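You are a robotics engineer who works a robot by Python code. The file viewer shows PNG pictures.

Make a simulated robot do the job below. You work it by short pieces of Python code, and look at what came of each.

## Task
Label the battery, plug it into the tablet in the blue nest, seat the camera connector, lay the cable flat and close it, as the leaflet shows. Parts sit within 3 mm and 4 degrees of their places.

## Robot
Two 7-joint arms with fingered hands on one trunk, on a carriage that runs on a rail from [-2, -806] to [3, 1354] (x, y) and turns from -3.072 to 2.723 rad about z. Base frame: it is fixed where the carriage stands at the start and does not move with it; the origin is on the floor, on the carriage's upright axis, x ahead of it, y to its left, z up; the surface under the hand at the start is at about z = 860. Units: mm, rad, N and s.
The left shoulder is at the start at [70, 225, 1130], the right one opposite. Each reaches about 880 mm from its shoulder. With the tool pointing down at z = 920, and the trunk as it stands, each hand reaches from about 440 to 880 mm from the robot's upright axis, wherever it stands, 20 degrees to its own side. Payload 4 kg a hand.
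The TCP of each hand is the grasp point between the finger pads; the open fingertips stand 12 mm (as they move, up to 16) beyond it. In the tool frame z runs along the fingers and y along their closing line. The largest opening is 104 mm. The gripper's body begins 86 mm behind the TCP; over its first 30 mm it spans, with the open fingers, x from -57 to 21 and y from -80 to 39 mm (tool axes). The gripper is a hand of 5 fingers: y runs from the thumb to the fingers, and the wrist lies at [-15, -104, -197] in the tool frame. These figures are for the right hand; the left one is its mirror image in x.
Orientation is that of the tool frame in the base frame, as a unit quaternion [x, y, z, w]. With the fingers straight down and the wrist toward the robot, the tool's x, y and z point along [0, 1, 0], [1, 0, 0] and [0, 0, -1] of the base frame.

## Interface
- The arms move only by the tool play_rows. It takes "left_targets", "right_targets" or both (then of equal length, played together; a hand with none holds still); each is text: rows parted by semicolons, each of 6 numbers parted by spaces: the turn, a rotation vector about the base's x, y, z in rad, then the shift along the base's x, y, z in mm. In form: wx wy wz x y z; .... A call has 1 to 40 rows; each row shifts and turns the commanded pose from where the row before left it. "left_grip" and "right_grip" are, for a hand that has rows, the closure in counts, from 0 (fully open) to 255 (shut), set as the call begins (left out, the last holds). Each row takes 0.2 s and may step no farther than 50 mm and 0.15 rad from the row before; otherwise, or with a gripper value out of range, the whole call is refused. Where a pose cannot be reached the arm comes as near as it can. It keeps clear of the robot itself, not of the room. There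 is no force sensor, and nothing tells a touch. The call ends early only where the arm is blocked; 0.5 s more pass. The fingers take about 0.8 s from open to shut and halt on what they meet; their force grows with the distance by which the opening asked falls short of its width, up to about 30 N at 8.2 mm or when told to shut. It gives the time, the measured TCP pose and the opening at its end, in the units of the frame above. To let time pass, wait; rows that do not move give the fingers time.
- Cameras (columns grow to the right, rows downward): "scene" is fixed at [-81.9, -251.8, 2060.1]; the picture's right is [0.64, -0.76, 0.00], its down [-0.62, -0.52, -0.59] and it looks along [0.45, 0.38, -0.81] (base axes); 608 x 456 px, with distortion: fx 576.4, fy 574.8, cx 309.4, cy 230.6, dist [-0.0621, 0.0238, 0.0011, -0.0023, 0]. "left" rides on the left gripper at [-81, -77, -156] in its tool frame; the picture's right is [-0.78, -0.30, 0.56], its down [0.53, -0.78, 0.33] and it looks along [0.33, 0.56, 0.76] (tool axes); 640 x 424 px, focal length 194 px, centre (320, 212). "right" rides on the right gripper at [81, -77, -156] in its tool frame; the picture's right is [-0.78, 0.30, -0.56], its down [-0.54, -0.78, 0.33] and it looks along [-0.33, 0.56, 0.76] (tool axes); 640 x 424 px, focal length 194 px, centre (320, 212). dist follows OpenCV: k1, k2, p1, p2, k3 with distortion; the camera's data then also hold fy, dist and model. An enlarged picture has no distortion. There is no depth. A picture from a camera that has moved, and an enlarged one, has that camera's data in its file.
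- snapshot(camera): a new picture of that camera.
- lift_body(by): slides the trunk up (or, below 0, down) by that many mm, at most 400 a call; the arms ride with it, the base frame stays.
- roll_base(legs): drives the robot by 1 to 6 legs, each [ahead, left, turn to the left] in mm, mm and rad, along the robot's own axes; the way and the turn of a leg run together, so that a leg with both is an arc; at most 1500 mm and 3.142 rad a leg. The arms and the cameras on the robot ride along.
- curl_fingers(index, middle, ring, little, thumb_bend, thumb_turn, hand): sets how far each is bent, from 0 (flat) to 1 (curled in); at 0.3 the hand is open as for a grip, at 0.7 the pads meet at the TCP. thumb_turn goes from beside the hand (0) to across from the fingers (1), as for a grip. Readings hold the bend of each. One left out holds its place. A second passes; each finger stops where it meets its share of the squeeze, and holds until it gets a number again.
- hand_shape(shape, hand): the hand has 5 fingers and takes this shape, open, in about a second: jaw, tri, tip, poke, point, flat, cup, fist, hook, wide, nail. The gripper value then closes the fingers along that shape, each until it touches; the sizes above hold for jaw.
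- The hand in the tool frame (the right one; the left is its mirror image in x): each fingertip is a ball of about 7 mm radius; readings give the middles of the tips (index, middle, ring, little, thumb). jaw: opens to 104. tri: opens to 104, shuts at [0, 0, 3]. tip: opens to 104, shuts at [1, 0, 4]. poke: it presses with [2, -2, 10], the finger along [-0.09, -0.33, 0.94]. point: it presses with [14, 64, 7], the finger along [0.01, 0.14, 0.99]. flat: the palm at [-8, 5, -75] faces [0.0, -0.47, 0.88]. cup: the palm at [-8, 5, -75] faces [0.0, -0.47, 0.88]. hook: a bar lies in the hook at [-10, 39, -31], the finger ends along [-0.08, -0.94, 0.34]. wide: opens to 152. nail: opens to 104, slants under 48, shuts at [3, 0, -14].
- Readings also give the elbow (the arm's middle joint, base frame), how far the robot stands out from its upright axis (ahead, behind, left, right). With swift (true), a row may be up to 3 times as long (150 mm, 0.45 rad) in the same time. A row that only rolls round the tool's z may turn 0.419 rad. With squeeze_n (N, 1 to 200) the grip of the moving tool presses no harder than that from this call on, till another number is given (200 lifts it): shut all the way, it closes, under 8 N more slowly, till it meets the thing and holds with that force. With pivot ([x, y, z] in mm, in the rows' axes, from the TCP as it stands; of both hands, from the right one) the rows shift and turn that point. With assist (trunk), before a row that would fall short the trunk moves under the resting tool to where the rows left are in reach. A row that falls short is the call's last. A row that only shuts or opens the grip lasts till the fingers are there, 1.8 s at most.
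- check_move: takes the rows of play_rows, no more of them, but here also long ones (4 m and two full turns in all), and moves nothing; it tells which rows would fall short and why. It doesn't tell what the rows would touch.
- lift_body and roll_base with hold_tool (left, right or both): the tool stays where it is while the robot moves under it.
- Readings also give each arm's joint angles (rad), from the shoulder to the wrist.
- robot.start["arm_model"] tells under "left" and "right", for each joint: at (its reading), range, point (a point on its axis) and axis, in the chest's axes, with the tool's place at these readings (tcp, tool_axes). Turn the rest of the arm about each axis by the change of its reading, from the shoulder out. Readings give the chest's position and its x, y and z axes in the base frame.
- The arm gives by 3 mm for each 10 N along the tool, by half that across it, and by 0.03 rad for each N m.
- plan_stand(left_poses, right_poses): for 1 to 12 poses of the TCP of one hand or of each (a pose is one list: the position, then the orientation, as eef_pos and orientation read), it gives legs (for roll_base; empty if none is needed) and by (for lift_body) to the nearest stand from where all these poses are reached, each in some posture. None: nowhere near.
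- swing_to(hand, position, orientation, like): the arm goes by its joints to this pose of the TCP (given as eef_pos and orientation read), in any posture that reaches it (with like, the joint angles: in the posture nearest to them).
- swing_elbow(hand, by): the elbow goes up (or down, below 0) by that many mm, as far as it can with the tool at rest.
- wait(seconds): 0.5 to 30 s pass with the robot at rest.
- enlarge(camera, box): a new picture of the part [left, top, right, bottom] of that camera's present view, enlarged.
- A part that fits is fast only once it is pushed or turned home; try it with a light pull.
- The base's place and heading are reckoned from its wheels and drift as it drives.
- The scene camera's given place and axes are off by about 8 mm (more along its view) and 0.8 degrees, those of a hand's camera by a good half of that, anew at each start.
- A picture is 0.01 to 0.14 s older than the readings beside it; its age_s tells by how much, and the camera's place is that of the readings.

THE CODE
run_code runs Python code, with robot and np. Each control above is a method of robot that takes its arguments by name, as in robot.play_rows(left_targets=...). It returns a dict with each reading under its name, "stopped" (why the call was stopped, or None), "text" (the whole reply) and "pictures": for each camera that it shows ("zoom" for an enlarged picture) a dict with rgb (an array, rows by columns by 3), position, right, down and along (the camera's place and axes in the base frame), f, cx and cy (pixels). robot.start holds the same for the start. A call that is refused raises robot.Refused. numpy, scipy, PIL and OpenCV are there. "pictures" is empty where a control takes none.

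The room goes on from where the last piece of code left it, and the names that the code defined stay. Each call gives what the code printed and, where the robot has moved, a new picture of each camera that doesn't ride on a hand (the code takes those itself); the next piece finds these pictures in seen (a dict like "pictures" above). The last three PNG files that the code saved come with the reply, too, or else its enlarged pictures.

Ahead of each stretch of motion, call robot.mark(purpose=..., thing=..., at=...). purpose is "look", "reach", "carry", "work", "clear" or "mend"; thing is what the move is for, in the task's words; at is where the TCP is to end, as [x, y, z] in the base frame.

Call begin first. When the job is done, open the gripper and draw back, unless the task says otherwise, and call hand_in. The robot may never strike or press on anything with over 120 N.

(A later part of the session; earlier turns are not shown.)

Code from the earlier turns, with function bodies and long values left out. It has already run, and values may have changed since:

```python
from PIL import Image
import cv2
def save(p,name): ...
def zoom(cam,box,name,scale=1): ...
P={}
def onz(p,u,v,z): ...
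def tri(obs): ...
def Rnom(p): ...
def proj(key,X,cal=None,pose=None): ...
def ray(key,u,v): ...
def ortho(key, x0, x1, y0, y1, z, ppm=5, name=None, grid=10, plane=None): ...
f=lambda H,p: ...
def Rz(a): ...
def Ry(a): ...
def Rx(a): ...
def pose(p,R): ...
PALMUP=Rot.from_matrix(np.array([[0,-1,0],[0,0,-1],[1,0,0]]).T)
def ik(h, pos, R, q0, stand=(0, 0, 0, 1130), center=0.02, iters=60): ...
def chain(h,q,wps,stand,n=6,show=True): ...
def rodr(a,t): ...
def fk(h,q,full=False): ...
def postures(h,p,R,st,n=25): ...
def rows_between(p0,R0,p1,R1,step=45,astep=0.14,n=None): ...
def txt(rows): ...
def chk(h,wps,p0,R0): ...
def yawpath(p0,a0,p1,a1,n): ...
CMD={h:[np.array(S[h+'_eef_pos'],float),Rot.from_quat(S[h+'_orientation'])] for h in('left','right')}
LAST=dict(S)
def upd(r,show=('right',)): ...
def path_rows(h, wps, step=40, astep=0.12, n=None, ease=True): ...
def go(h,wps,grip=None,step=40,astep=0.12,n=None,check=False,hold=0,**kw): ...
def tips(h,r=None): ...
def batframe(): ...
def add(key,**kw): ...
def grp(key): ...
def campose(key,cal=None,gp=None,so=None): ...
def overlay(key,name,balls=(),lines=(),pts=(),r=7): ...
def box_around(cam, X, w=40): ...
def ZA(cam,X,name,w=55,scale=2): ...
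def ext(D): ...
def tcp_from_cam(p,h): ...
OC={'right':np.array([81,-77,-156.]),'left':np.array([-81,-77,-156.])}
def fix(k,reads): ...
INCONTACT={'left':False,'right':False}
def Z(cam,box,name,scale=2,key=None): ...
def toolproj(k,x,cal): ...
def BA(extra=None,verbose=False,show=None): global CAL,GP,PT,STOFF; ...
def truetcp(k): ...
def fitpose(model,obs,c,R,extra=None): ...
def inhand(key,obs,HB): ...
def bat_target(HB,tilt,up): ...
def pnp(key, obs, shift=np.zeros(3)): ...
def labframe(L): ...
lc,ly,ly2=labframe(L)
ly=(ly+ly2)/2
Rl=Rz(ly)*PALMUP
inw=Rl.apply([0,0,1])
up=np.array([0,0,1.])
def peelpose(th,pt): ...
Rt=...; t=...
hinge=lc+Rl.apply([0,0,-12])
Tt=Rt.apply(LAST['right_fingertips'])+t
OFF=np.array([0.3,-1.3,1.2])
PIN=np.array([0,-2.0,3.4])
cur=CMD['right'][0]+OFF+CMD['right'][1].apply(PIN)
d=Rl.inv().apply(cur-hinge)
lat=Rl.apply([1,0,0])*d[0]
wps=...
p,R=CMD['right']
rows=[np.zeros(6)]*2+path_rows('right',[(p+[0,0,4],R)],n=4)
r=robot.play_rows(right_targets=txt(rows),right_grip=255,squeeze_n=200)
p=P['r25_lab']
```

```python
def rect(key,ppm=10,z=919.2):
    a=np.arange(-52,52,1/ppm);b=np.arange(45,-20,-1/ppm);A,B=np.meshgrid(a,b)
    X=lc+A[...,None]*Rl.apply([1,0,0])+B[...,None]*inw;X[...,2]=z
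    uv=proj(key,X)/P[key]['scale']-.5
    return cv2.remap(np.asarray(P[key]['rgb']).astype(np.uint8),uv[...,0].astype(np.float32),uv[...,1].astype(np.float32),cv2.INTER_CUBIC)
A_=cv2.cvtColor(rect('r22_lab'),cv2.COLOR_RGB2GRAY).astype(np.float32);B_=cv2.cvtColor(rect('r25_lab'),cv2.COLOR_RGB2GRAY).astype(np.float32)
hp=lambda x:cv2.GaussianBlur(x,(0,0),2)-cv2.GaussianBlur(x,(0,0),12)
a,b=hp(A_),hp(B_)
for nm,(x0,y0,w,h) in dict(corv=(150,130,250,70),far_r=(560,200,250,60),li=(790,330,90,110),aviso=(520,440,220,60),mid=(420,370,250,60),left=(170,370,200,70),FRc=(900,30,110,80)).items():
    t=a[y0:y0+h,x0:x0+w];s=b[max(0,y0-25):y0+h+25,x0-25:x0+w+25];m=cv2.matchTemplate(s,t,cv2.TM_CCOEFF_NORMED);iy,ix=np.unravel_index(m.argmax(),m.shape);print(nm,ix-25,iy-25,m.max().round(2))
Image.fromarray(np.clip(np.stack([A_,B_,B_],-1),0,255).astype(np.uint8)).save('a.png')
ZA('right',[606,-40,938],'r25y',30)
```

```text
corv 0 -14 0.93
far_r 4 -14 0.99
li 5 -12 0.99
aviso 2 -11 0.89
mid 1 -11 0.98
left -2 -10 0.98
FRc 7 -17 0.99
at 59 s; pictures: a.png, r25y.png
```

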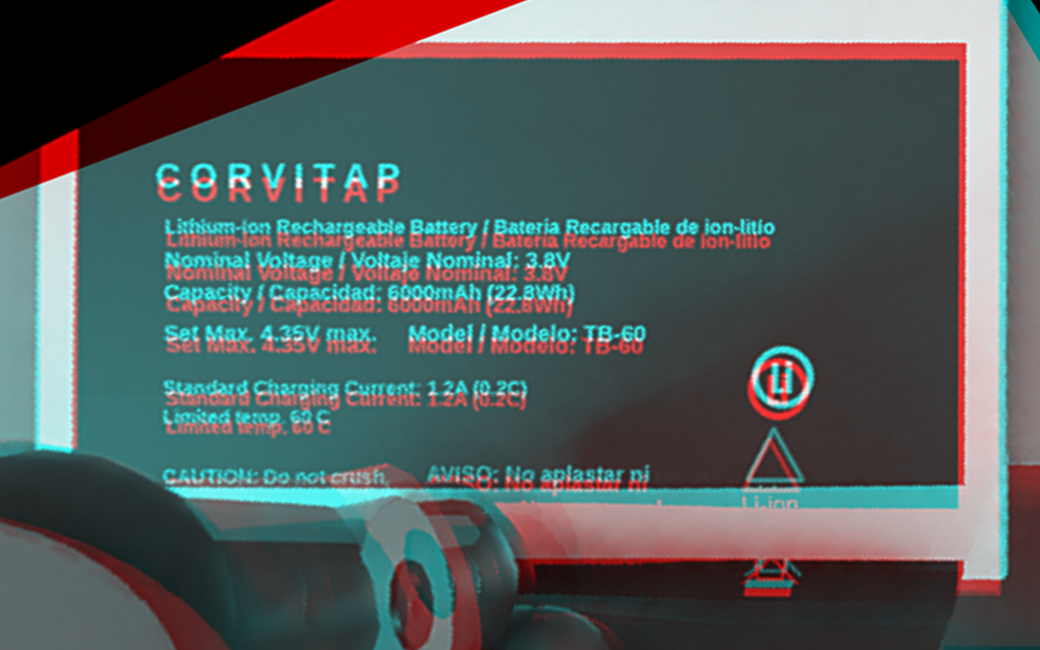

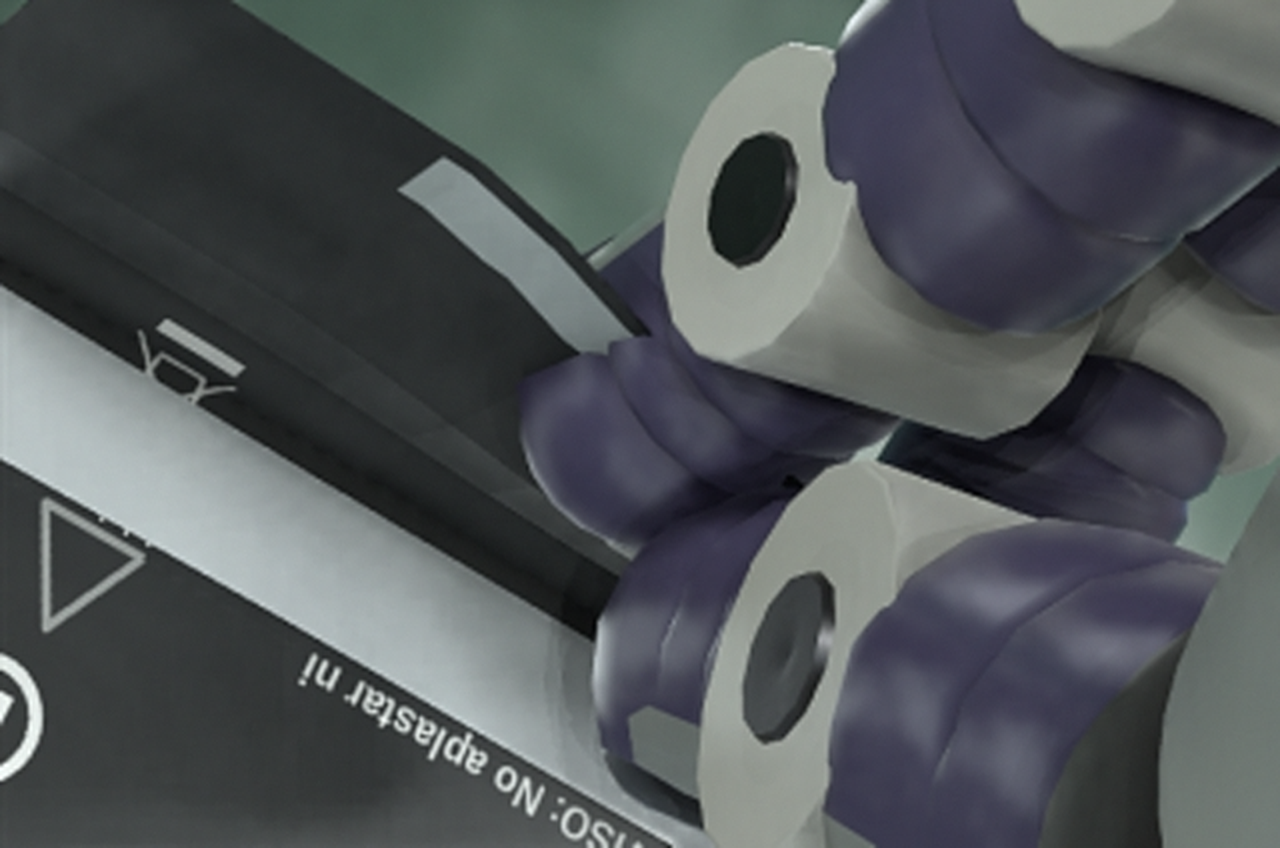

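```python
PIN=np.array([0,-2.0,3.5]);left=-Rl.apply([1,0,0])
hinge=lc+Rl.apply([0,0,-12.3]);hinge[2]=918.8
def arc(th,ph,rr,lt): return peelpose(th,hinge+left*lt+rr*(-inw*np.cos(np.radians(ph))+up*np.sin(np.radians(ph))))
pin=arc(0,2,11.0,29.5)
robot.mark(purpose='mend',thing='label',at=[float(v) for v in pin[0]])
wps=[arc(80,86,28,1),arc(55,58,32,12),arc(25,26,33,25),arc(3,3,30,29.5),pin]
go('right',wps,check=True,step=9,astep=0.13)
rows=[np.zeros(6)]*2+path_rows('right',wps,step=9,astep=0.13)
r=robot.play_rows(right_targets=txt(rows),right_grip=175,squeeze_n=200);CMD['right']=[pin[0],pin[1]];upd(r)
INCONTACT['right']=False
ZA('right',lc+[-15,10,0],'r26_lab',70)
Z('scene',[380,250,460,320],'s26',2)
```

```text
14 rows: every row is in reach
right fingertips at the last pose, as now bent (base frame): [[602.0, -10.0, 914.0], [604.0, 8.0, 914.0], [538.0, 35.0, 921.0], [535.0, 48.0, 923.0], [601.0, -2.0, 923.0]]
right t 63.7 pos [599.8  -1.1 918.1] err [ 0.7  -2.19  2.12] rerr deg [-0.17  0.07 -0.03] gap 32.4 
  q [ 1.78  0.83 -2.2   2.13 -2.72  1.21  1.9 ] bend [0.57, 0.57, 0.95, 0.96, 0.58, 1.0] 
  tips [[7.7, 24.4, 4.2], [-9.0, 23.8, 4.2], [-24.1, -7.3, -55.3], [-37.2, -7.7, -61.8], [-0.7, -23.1, 2.2]]
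at 64 s; pictures: scene, r26_lab.png, s26.png
```

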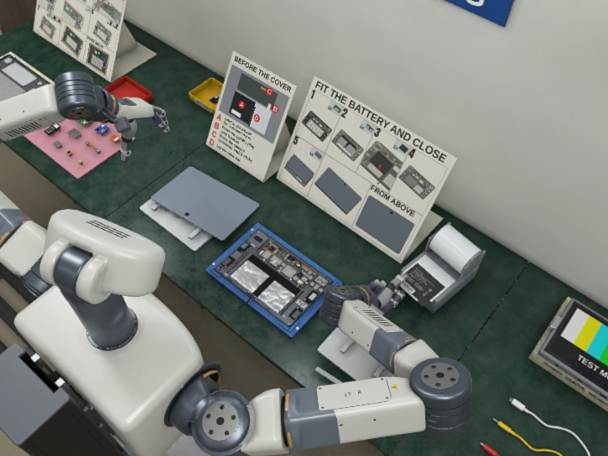

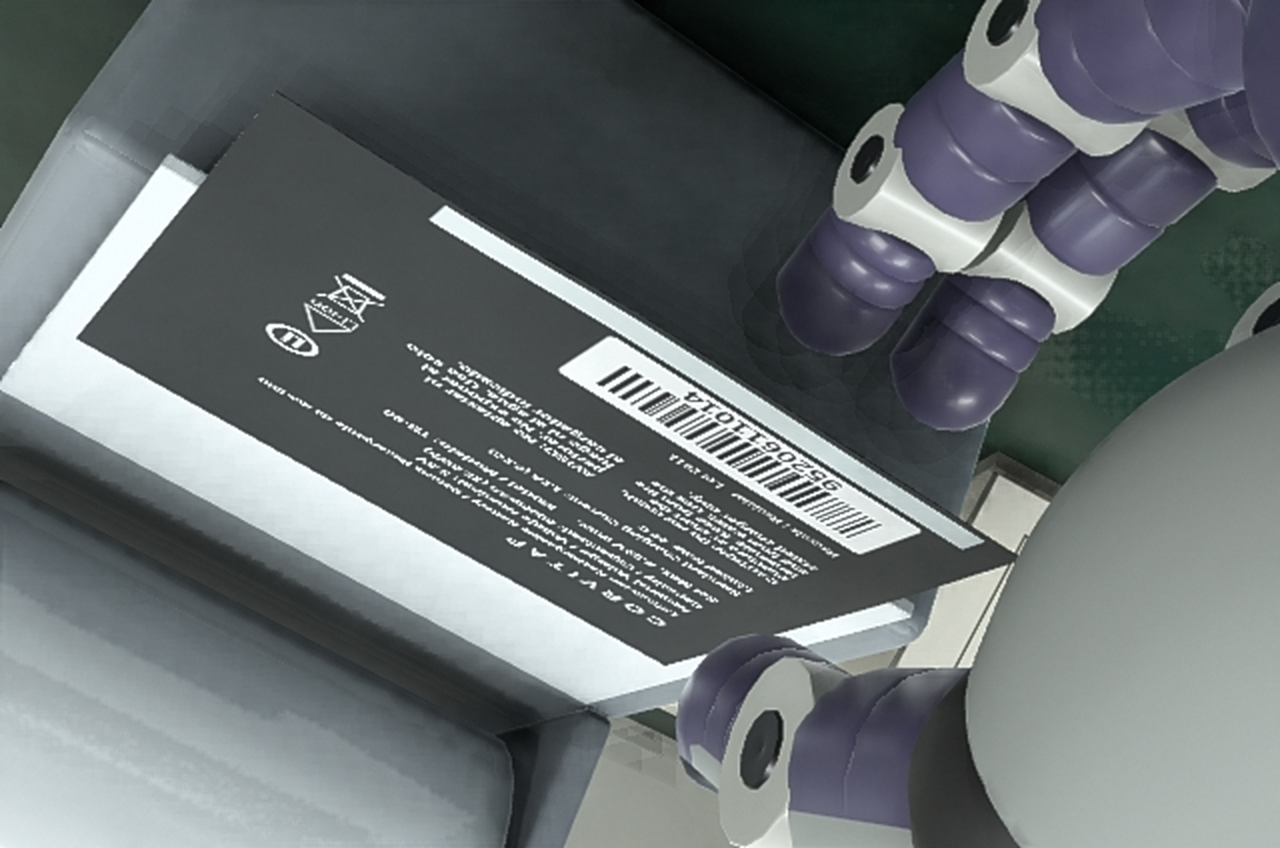

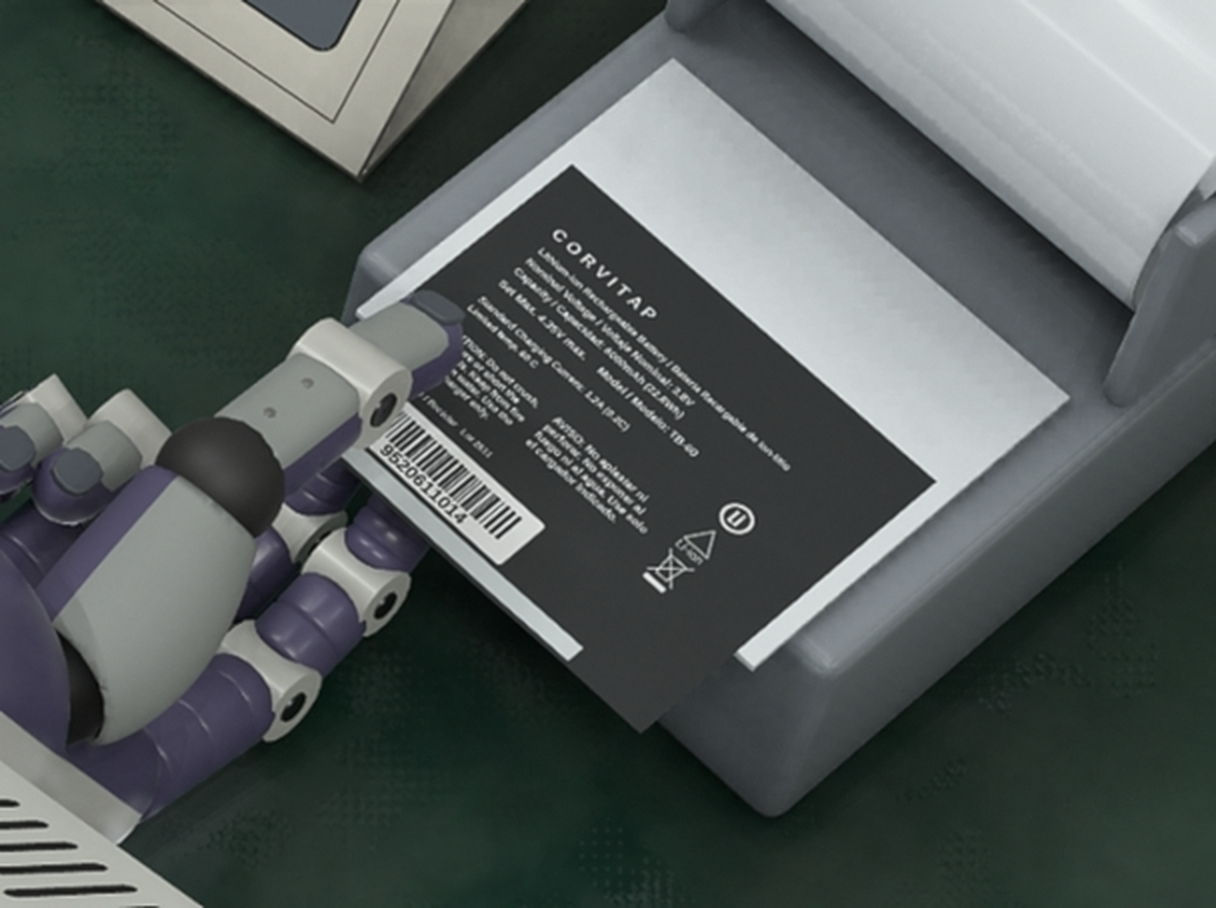

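```python
r=go('right',[(CMD['right'][0],CMD['right'][1])],grip=255,n=1,squeeze_n=200)
INCONTACT['right']=True
robot.mark(purpose='work',thing='label',at=[612,-3,960])
Z('right',[235,190,365,276],'r27_lab',2)
wps=[arc(15,18,11.2,29.5),arc(30,34,11.5,29.5),arc(45,50,12,29.5),arc(60,66,13,29.5)]
rows=path_rows('right',wps,step=5,astep=0.13)
CMD['right']=list(wps[-1])
pe=(wps[-1][0]+up*13-inw*0.0,wps[-1][1])
rows+=path_rows('right',[pe],n=2)
r=robot.play_rows(right_targets=txt(rows));CMD['right']=list(pe);upd(r)
ZA('right',lc+[-5,10,10],'r28_lab',85)
p=P['r28_lab'];print('cam tcp',p['pos0']-p['Rt']@OC['right']-CMD['right'][0])
```

```text
right t 65.5 pos [599.9  -1.1 918.2] err [ 0.8  -2.19  2.22] rerr deg [-0.11  0.01  0.03] gap 0.0 
  q [ 1.78  0.83 -2.2   2.13 -2.72  1.21  1.9 ] bend [0.71, 0.71, 0.95, 0.97, 0.7, 1.0] 
  tips [[8.3, 4.1, 2.8], [-8.3, 3.7, 3.5], [-24.9, -6.9, -55.8], [-35.9, -7.8, -62.2], [0.1, -7.2, 3.0]]
right t 68.4 pos [605.   -1.1 945.5] err [ 0.25 -1.27  0.99] rerr deg [-0.05 -0.    0.29] gap 0.0 
  q [ 1.92  0.63 -2.03  1.41 -1.16  1.47  0.83] bend [0.71, 0.71, 1.0, 1.0, 0.71, 1.0] 
  tips [[4.7, 5.1, 3.0], [-8.9, 2.7, 4.2], [-25.5, -5.6, -64.6], [-36.7, -5.8, -70.4], [-0.4, -3.5, 1.7]]
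cam tcp [ 2.15 -1.58 -1.72]
at 68 s; pictures: scene, r27_lab.png, r28_lab.png
```

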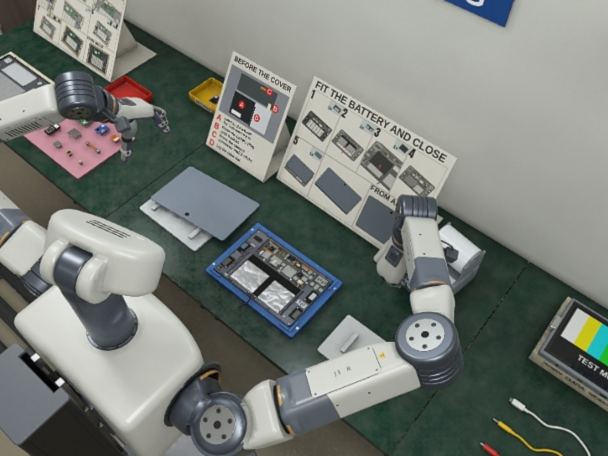

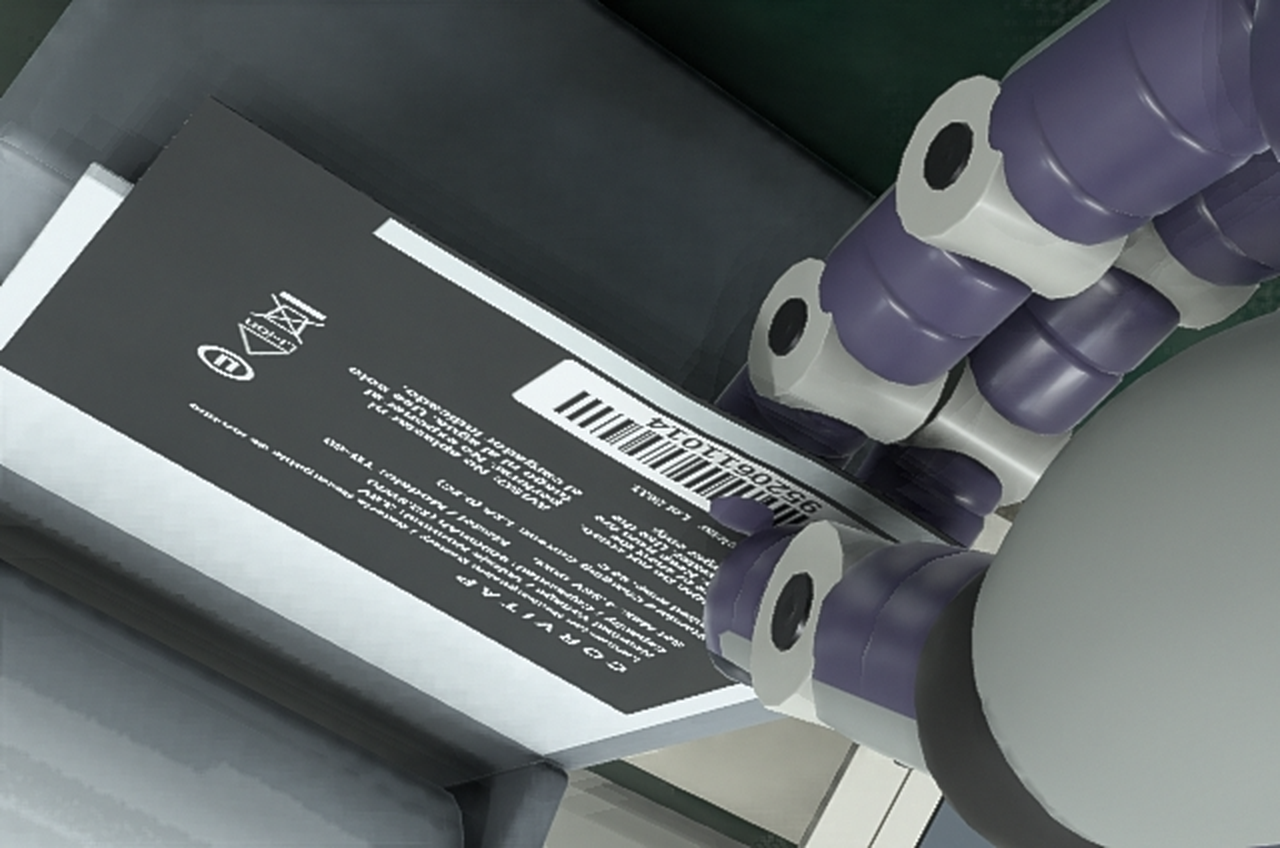

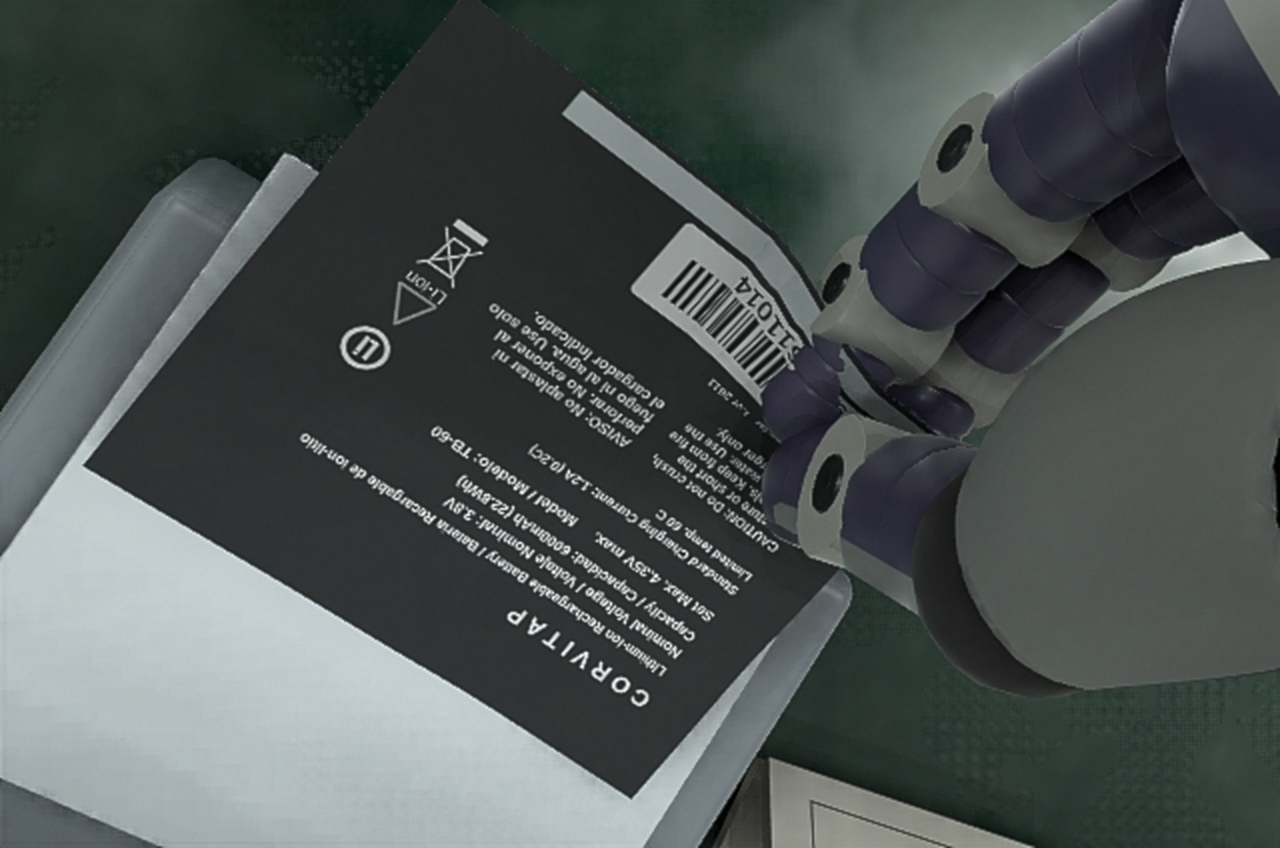

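```python
for n,uv in (('FL',(633,799)),('FR',(82,465))): print(n,onz('r28_lab',*uv,919.2),PT['lab'+n])
print('liner NR',onz('r28_lab',285,153,919),PT['nlinNR'])
Z('right',[170,120,400,330],'r28b',2)
ZA('right',tips('right')[4],'r28z',30)
Z('scene',[370,240,480,322],'s28',2)
```

```text
FL [666.65   1.38 919.2 ] [666.2    3.33 919.94]
FR [645.95 -84.77 919.2 ] [652.27 -83.18 919.37]
liner NR [600.29 -78.83 919.  ] [598.75 -78.28 919.  ]
at 68 s; pictures: r28b.png, r28z.png, s28.png
```

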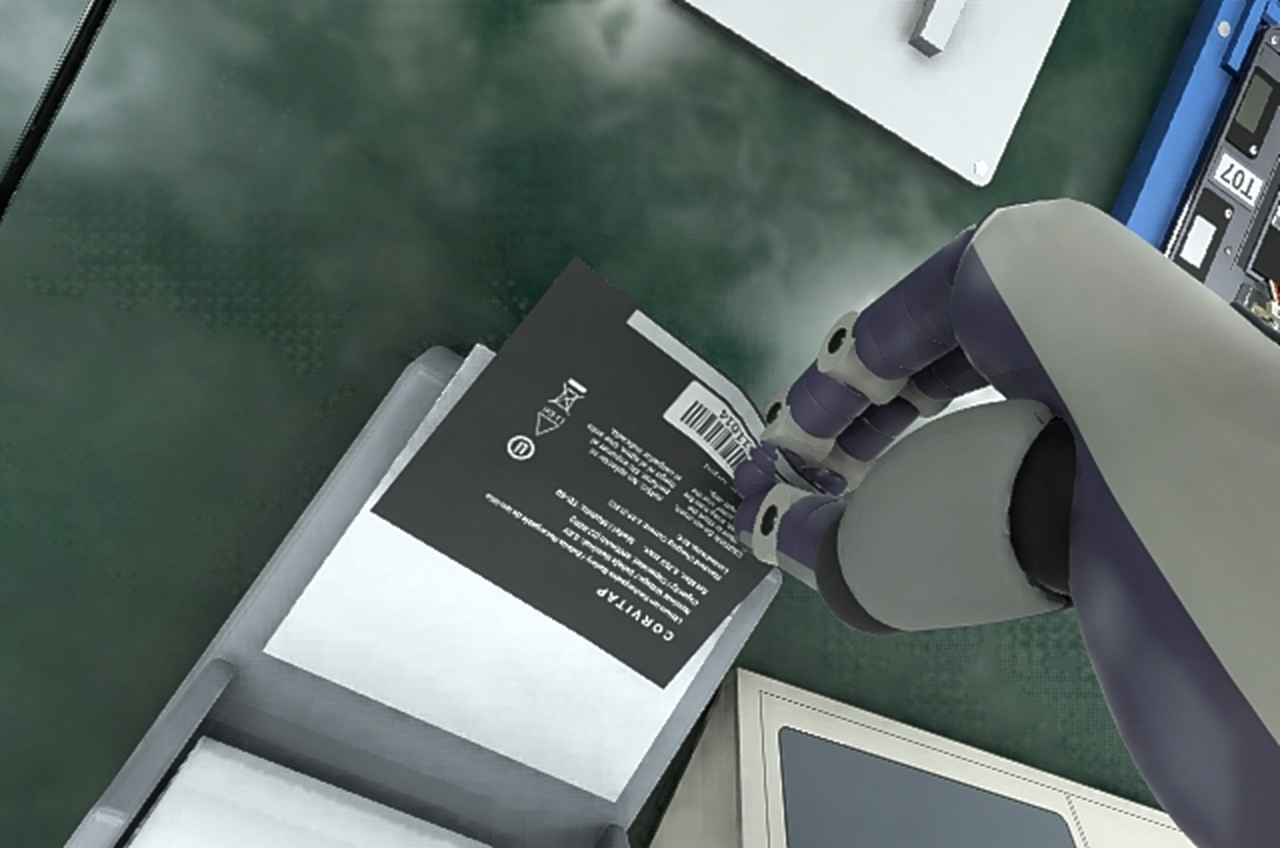

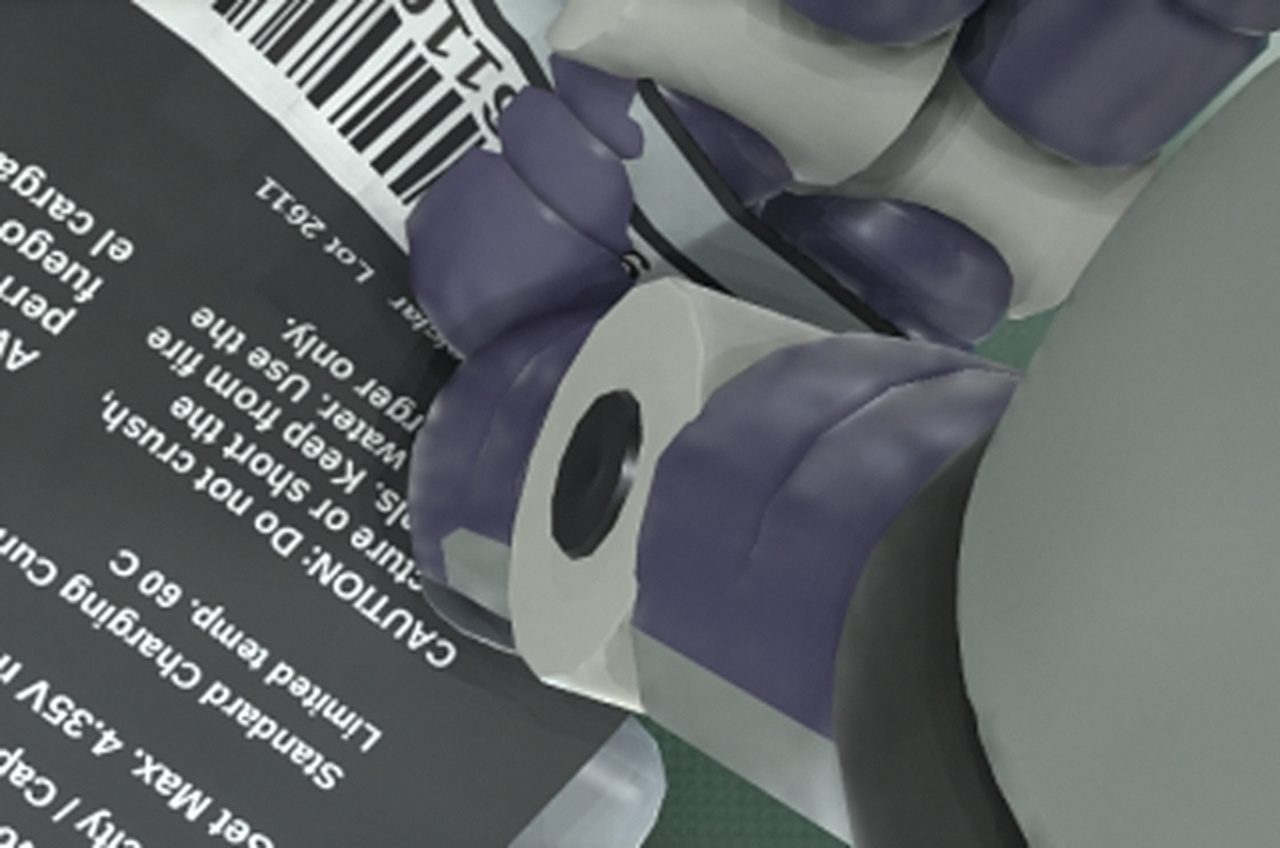

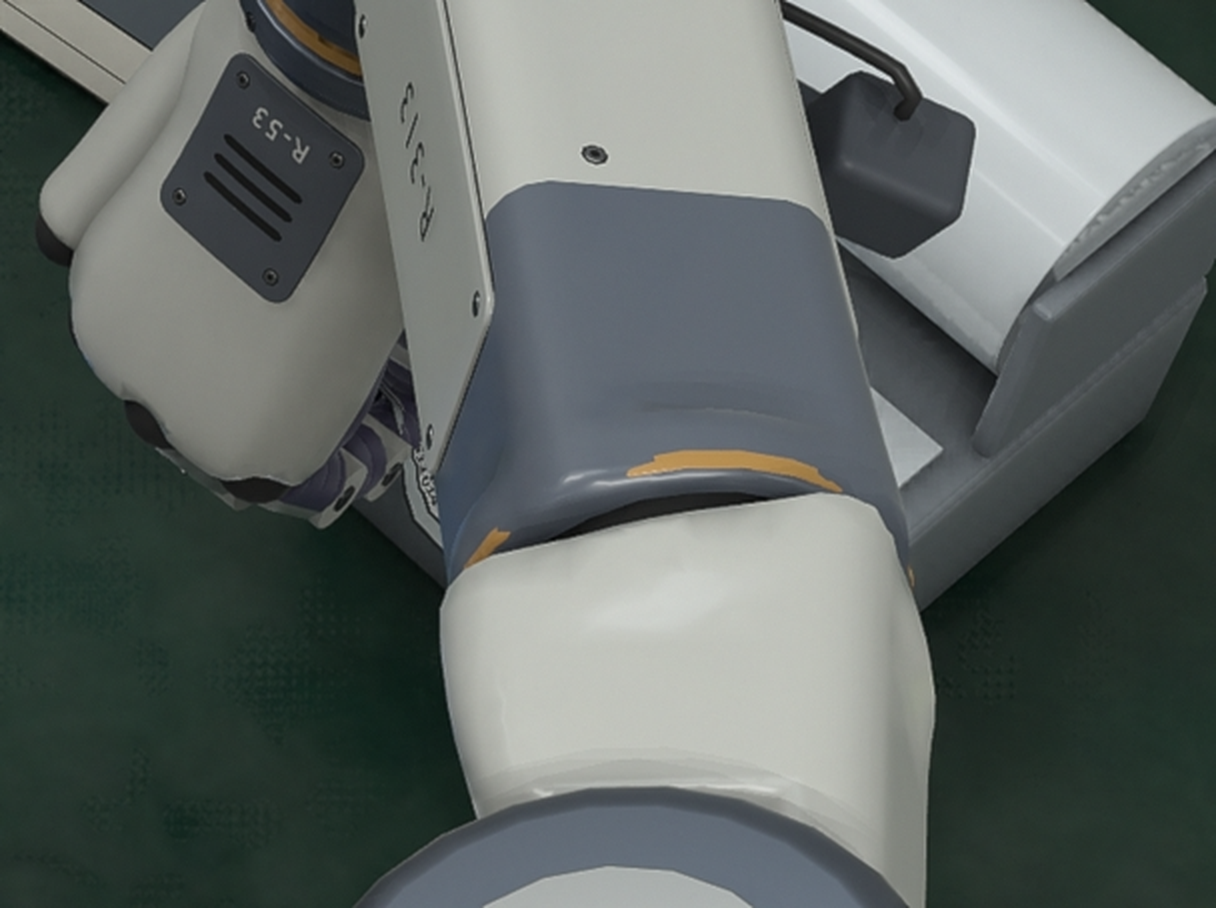

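```python
robot.mark(purpose='carry',thing='label',at=[385,321,900])
p,R=CMD['right']
wps=[(p+[-3,0,14],Rz(ly)*Ry(48)*PALMUP),(p+[-28,12,30],Rz(ly+3)*Ry(25)*PALMUP)]
r=go('right',wps,step=8,astep=0.1,grip=255,squeeze_n=10)
INCONTACT['right']=False
Z('right',[170,120,400,330],'r29',2)
Z('scene',[370,225,460,305],'s29',2)
```

```text
right t 70.4 pos [577.    9.1 974.4] err [ 0.25 -3.07 -0.11] rerr deg [-0.04  0.05 -0.07] gap 0.0 
  q [ 2.09  0.83 -2.13  2.05 -1.83  1.14  1.38] bend [0.7, 0.71, 1.0, 1.0, 0.7, 1.0] 
  tips [[9.2, 7.4, 3.9], [-9.8, 4.1, 3.6], [-24.9, -3.8, -65.6], [-36.7, -5.8, -70.4], [-1.6, -4.7, 3.2]]
at 70 s; pictures: scene, r29.png, s29.png
```

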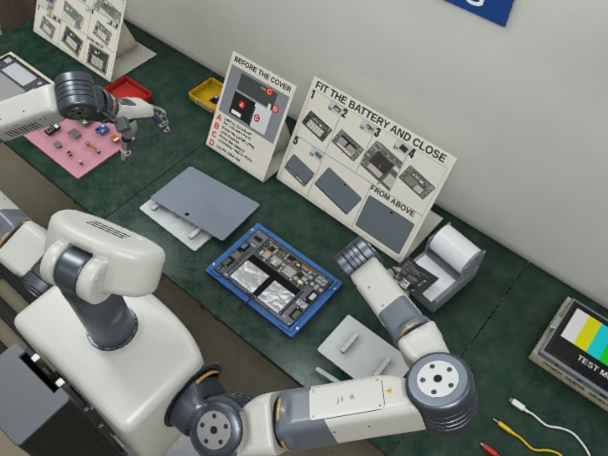

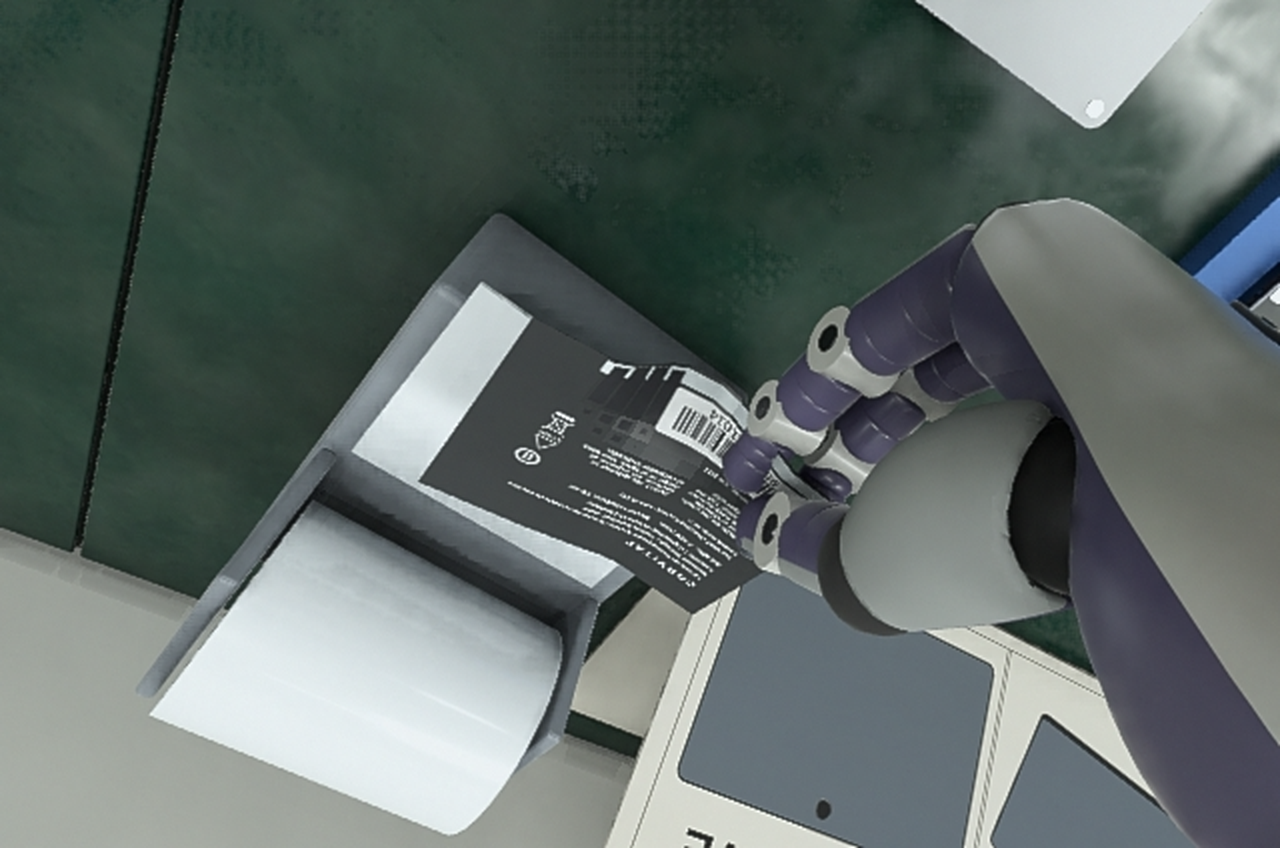

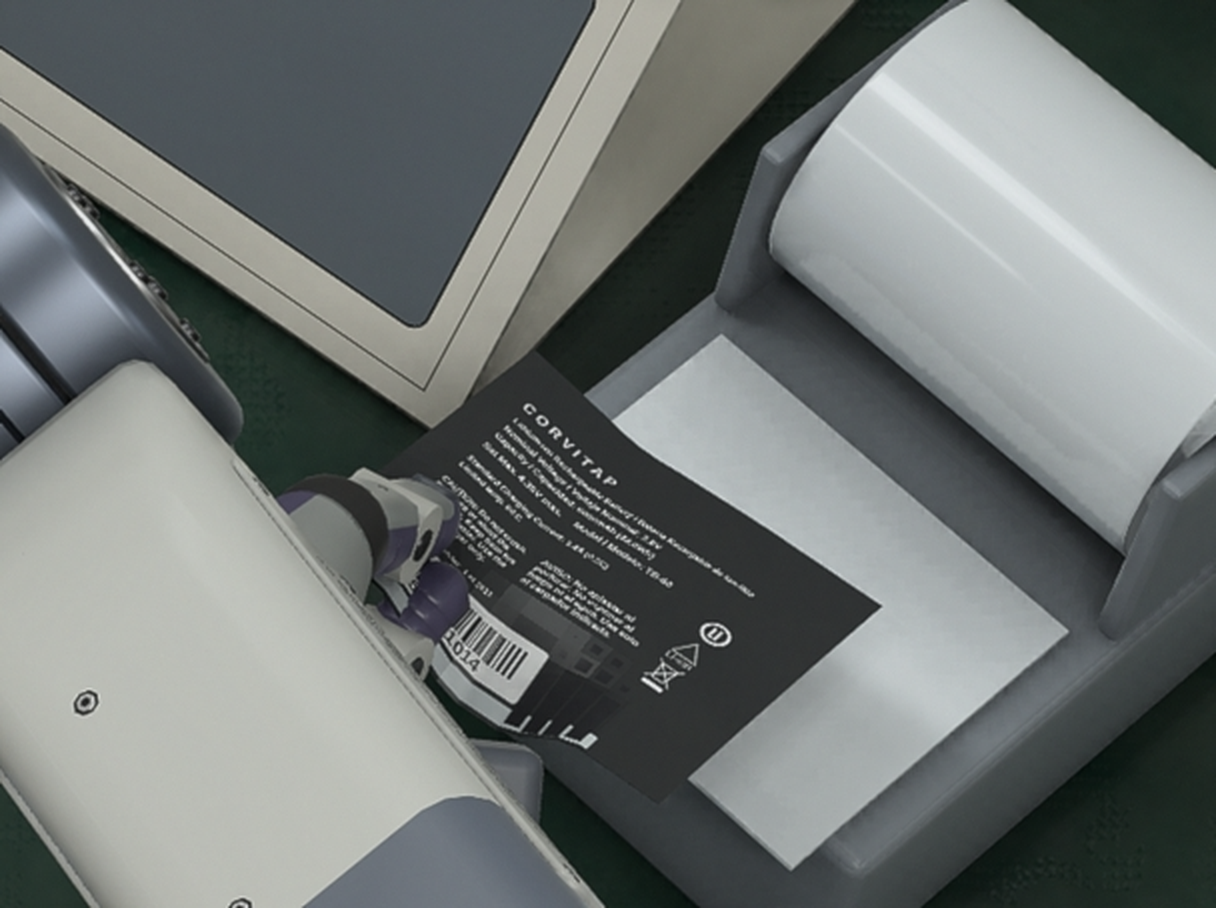

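```python
PT['nlinFL']=onz('s17',658,146,919.0)
pnp('r29',dict(nlinNR=(483,282),nlinFR=(353,454),nlinFL=(592,588),trL=(1094,107)))
t,Rt=truetcp('r29');print(t-CMD['right'][0])
F={'FL':((693,613),(536,350)),'FR':((420,483),(882,606)),'Li':((528,455),(716,634)),'NR':((531,317),(660,803)),'bcFR':((657,425),(549,653)),'C':((690,582),(529,408)),'P':((628,543),(612,481)),'stripR':((602,365),(591,746)),'litio':((509,484),(753,596))}
for n,(a,b) in F.items():
    x,e=tri([('r29',*a),('s29',*b)]);print(n,x,e,'tool',Rt.inv().apply(x-t))
ZA('right',tips('right')[0],'r29z',36)
ZA('scene',tips('right')[0],'s29z',16)
```

```text
r29 pnp px [0.6 2.5 0.3 1.3] [ 0.26  0.08 -0.51]
[ 0.82 -2.25  0.1 ]
FL [643.63  20.24 958.72] [0.08 0.08] tool [-17.69 -13.09  65.1 ]
FR [635.6  -66.59 961.6 ] [0.15 0.15] tool [ 69.5  -16.52  65.49]
Li [605.05 -46.35 967.2 ] [0.21 0.21] tool [52.83 -7.67 33.58]
NR [558.51 -60.8  979.82] [0.04 0.04] tool [ 72.42  -0.09 -12.16]
bcFR [586.01 -21.84 957.77] [0.29 0.29] tool [30.63 10.12 17.99]
C [630.48  12.74 959.81] [0.45 0.45] tool [-8.75 -8.87 53.58]
P [626.72  -9.56 959.54] [0.29 0.29] tool [13.83 -8.13 52.58]
stripR [558.87 -44.28 982.67] [0.09 0.09] tool [ 55.97  -2.01 -14.73]
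litio [618.06 -46.78 965.95] [0.03 0.03] tool [ 51.79 -12.07  45.85]
at 70 s; pictures: r29z.png, s29z.png
```

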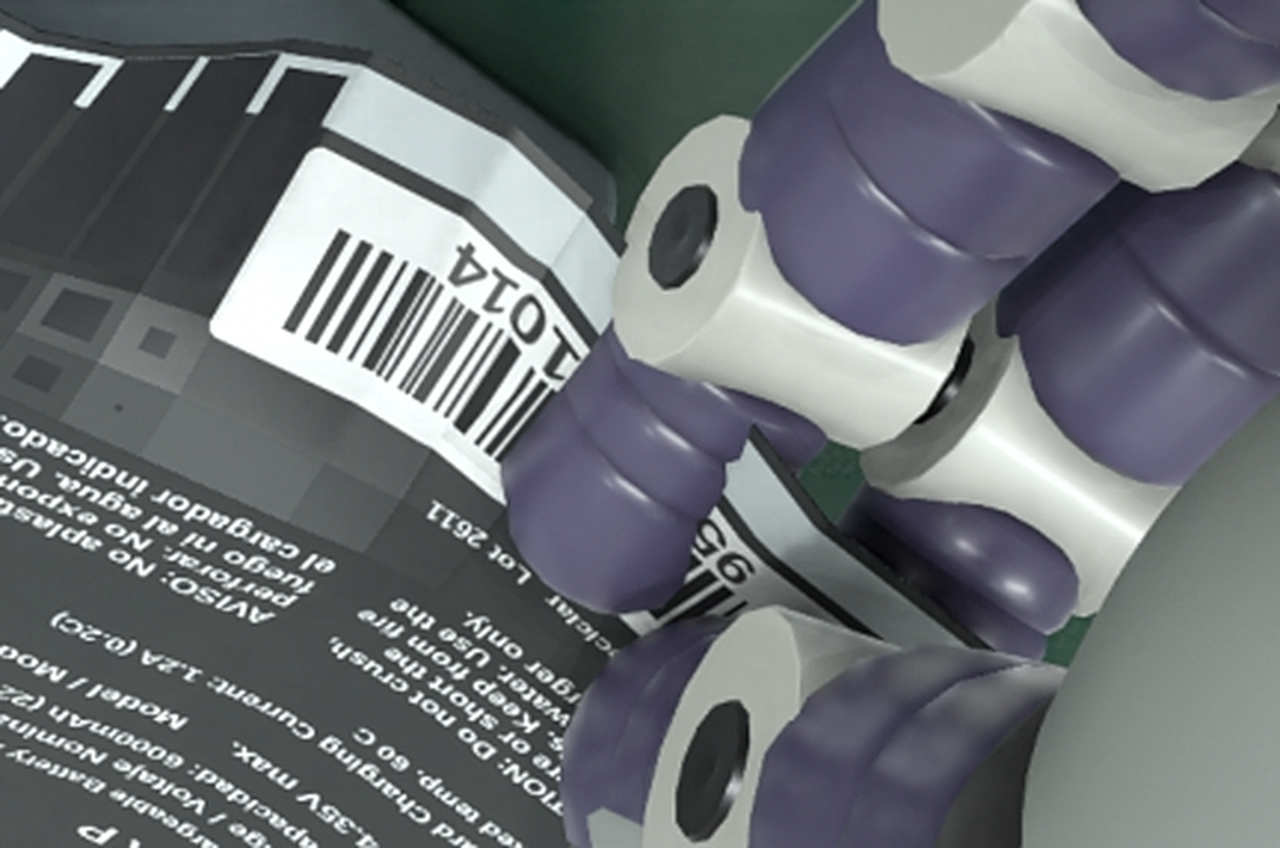

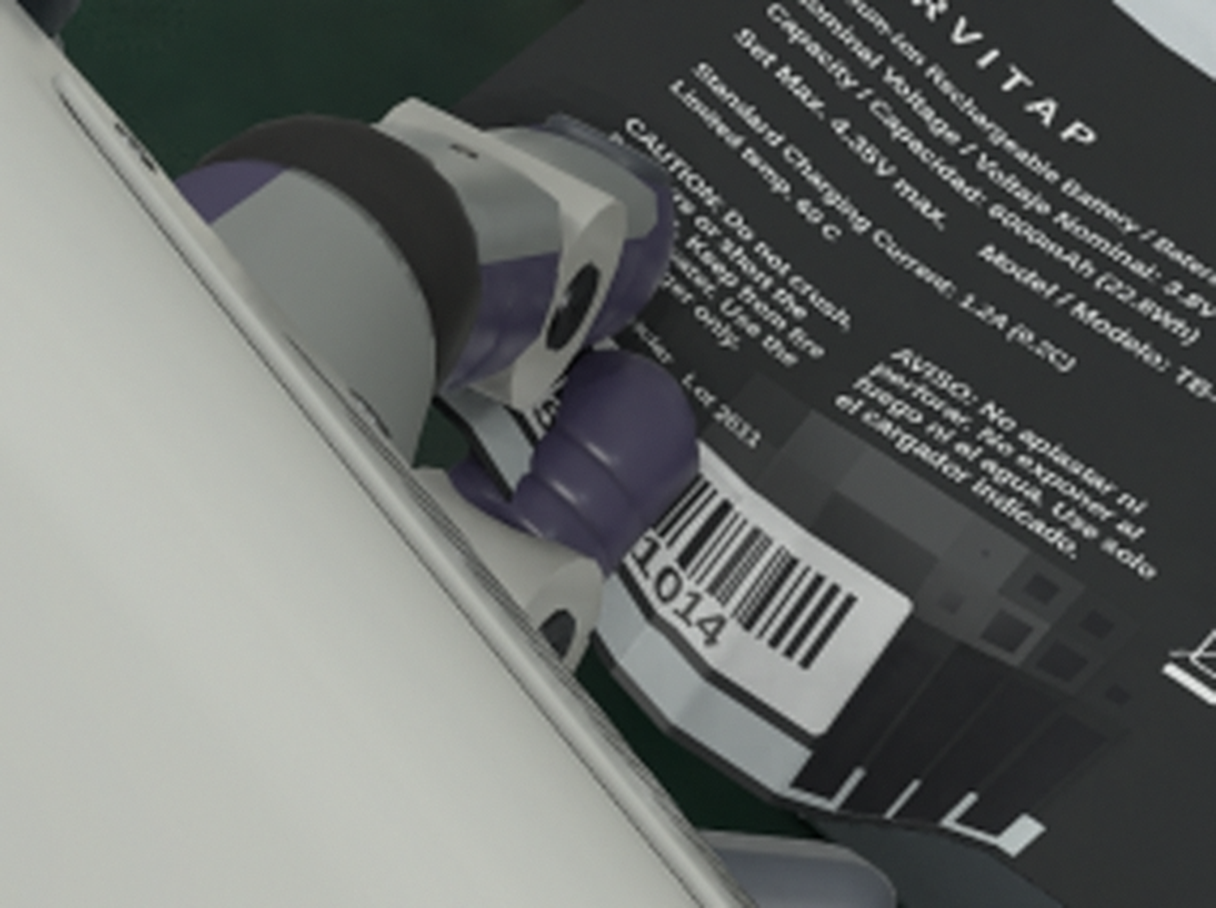

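```python
robot.mark(purpose='mend',thing='label',at=[float(v) for v in CMD['right'][0]])
r=robot.curl_fingers(index=0.74,hand='right');upd(r)
Z('right',[170,120,400,330],'r30',2)
Z('scene',[370,225,460,305],'s30',2)
```

```text
right t 71.2 pos [577.3   8.9 974.4] err [ 0.55 -3.27 -0.11] rerr deg [-0.19  0.17 -0.27] gap 0.0 
  q [ 2.09  0.83 -2.13  2.05 -1.83  1.14  1.38] bend [0.7, 0.71, 1.0, 1.0, 0.7, 1.0] 
  tips [[6.8, 8.0, 3.8], [-9.0, 3.0, 3.8], [-24.9, -3.8, -65.6], [-36.7, -5.8, -70.4], [-1.6, -4.7, 3.2]]
at 71 s; pictures: scene, r30.png, s30.png
```

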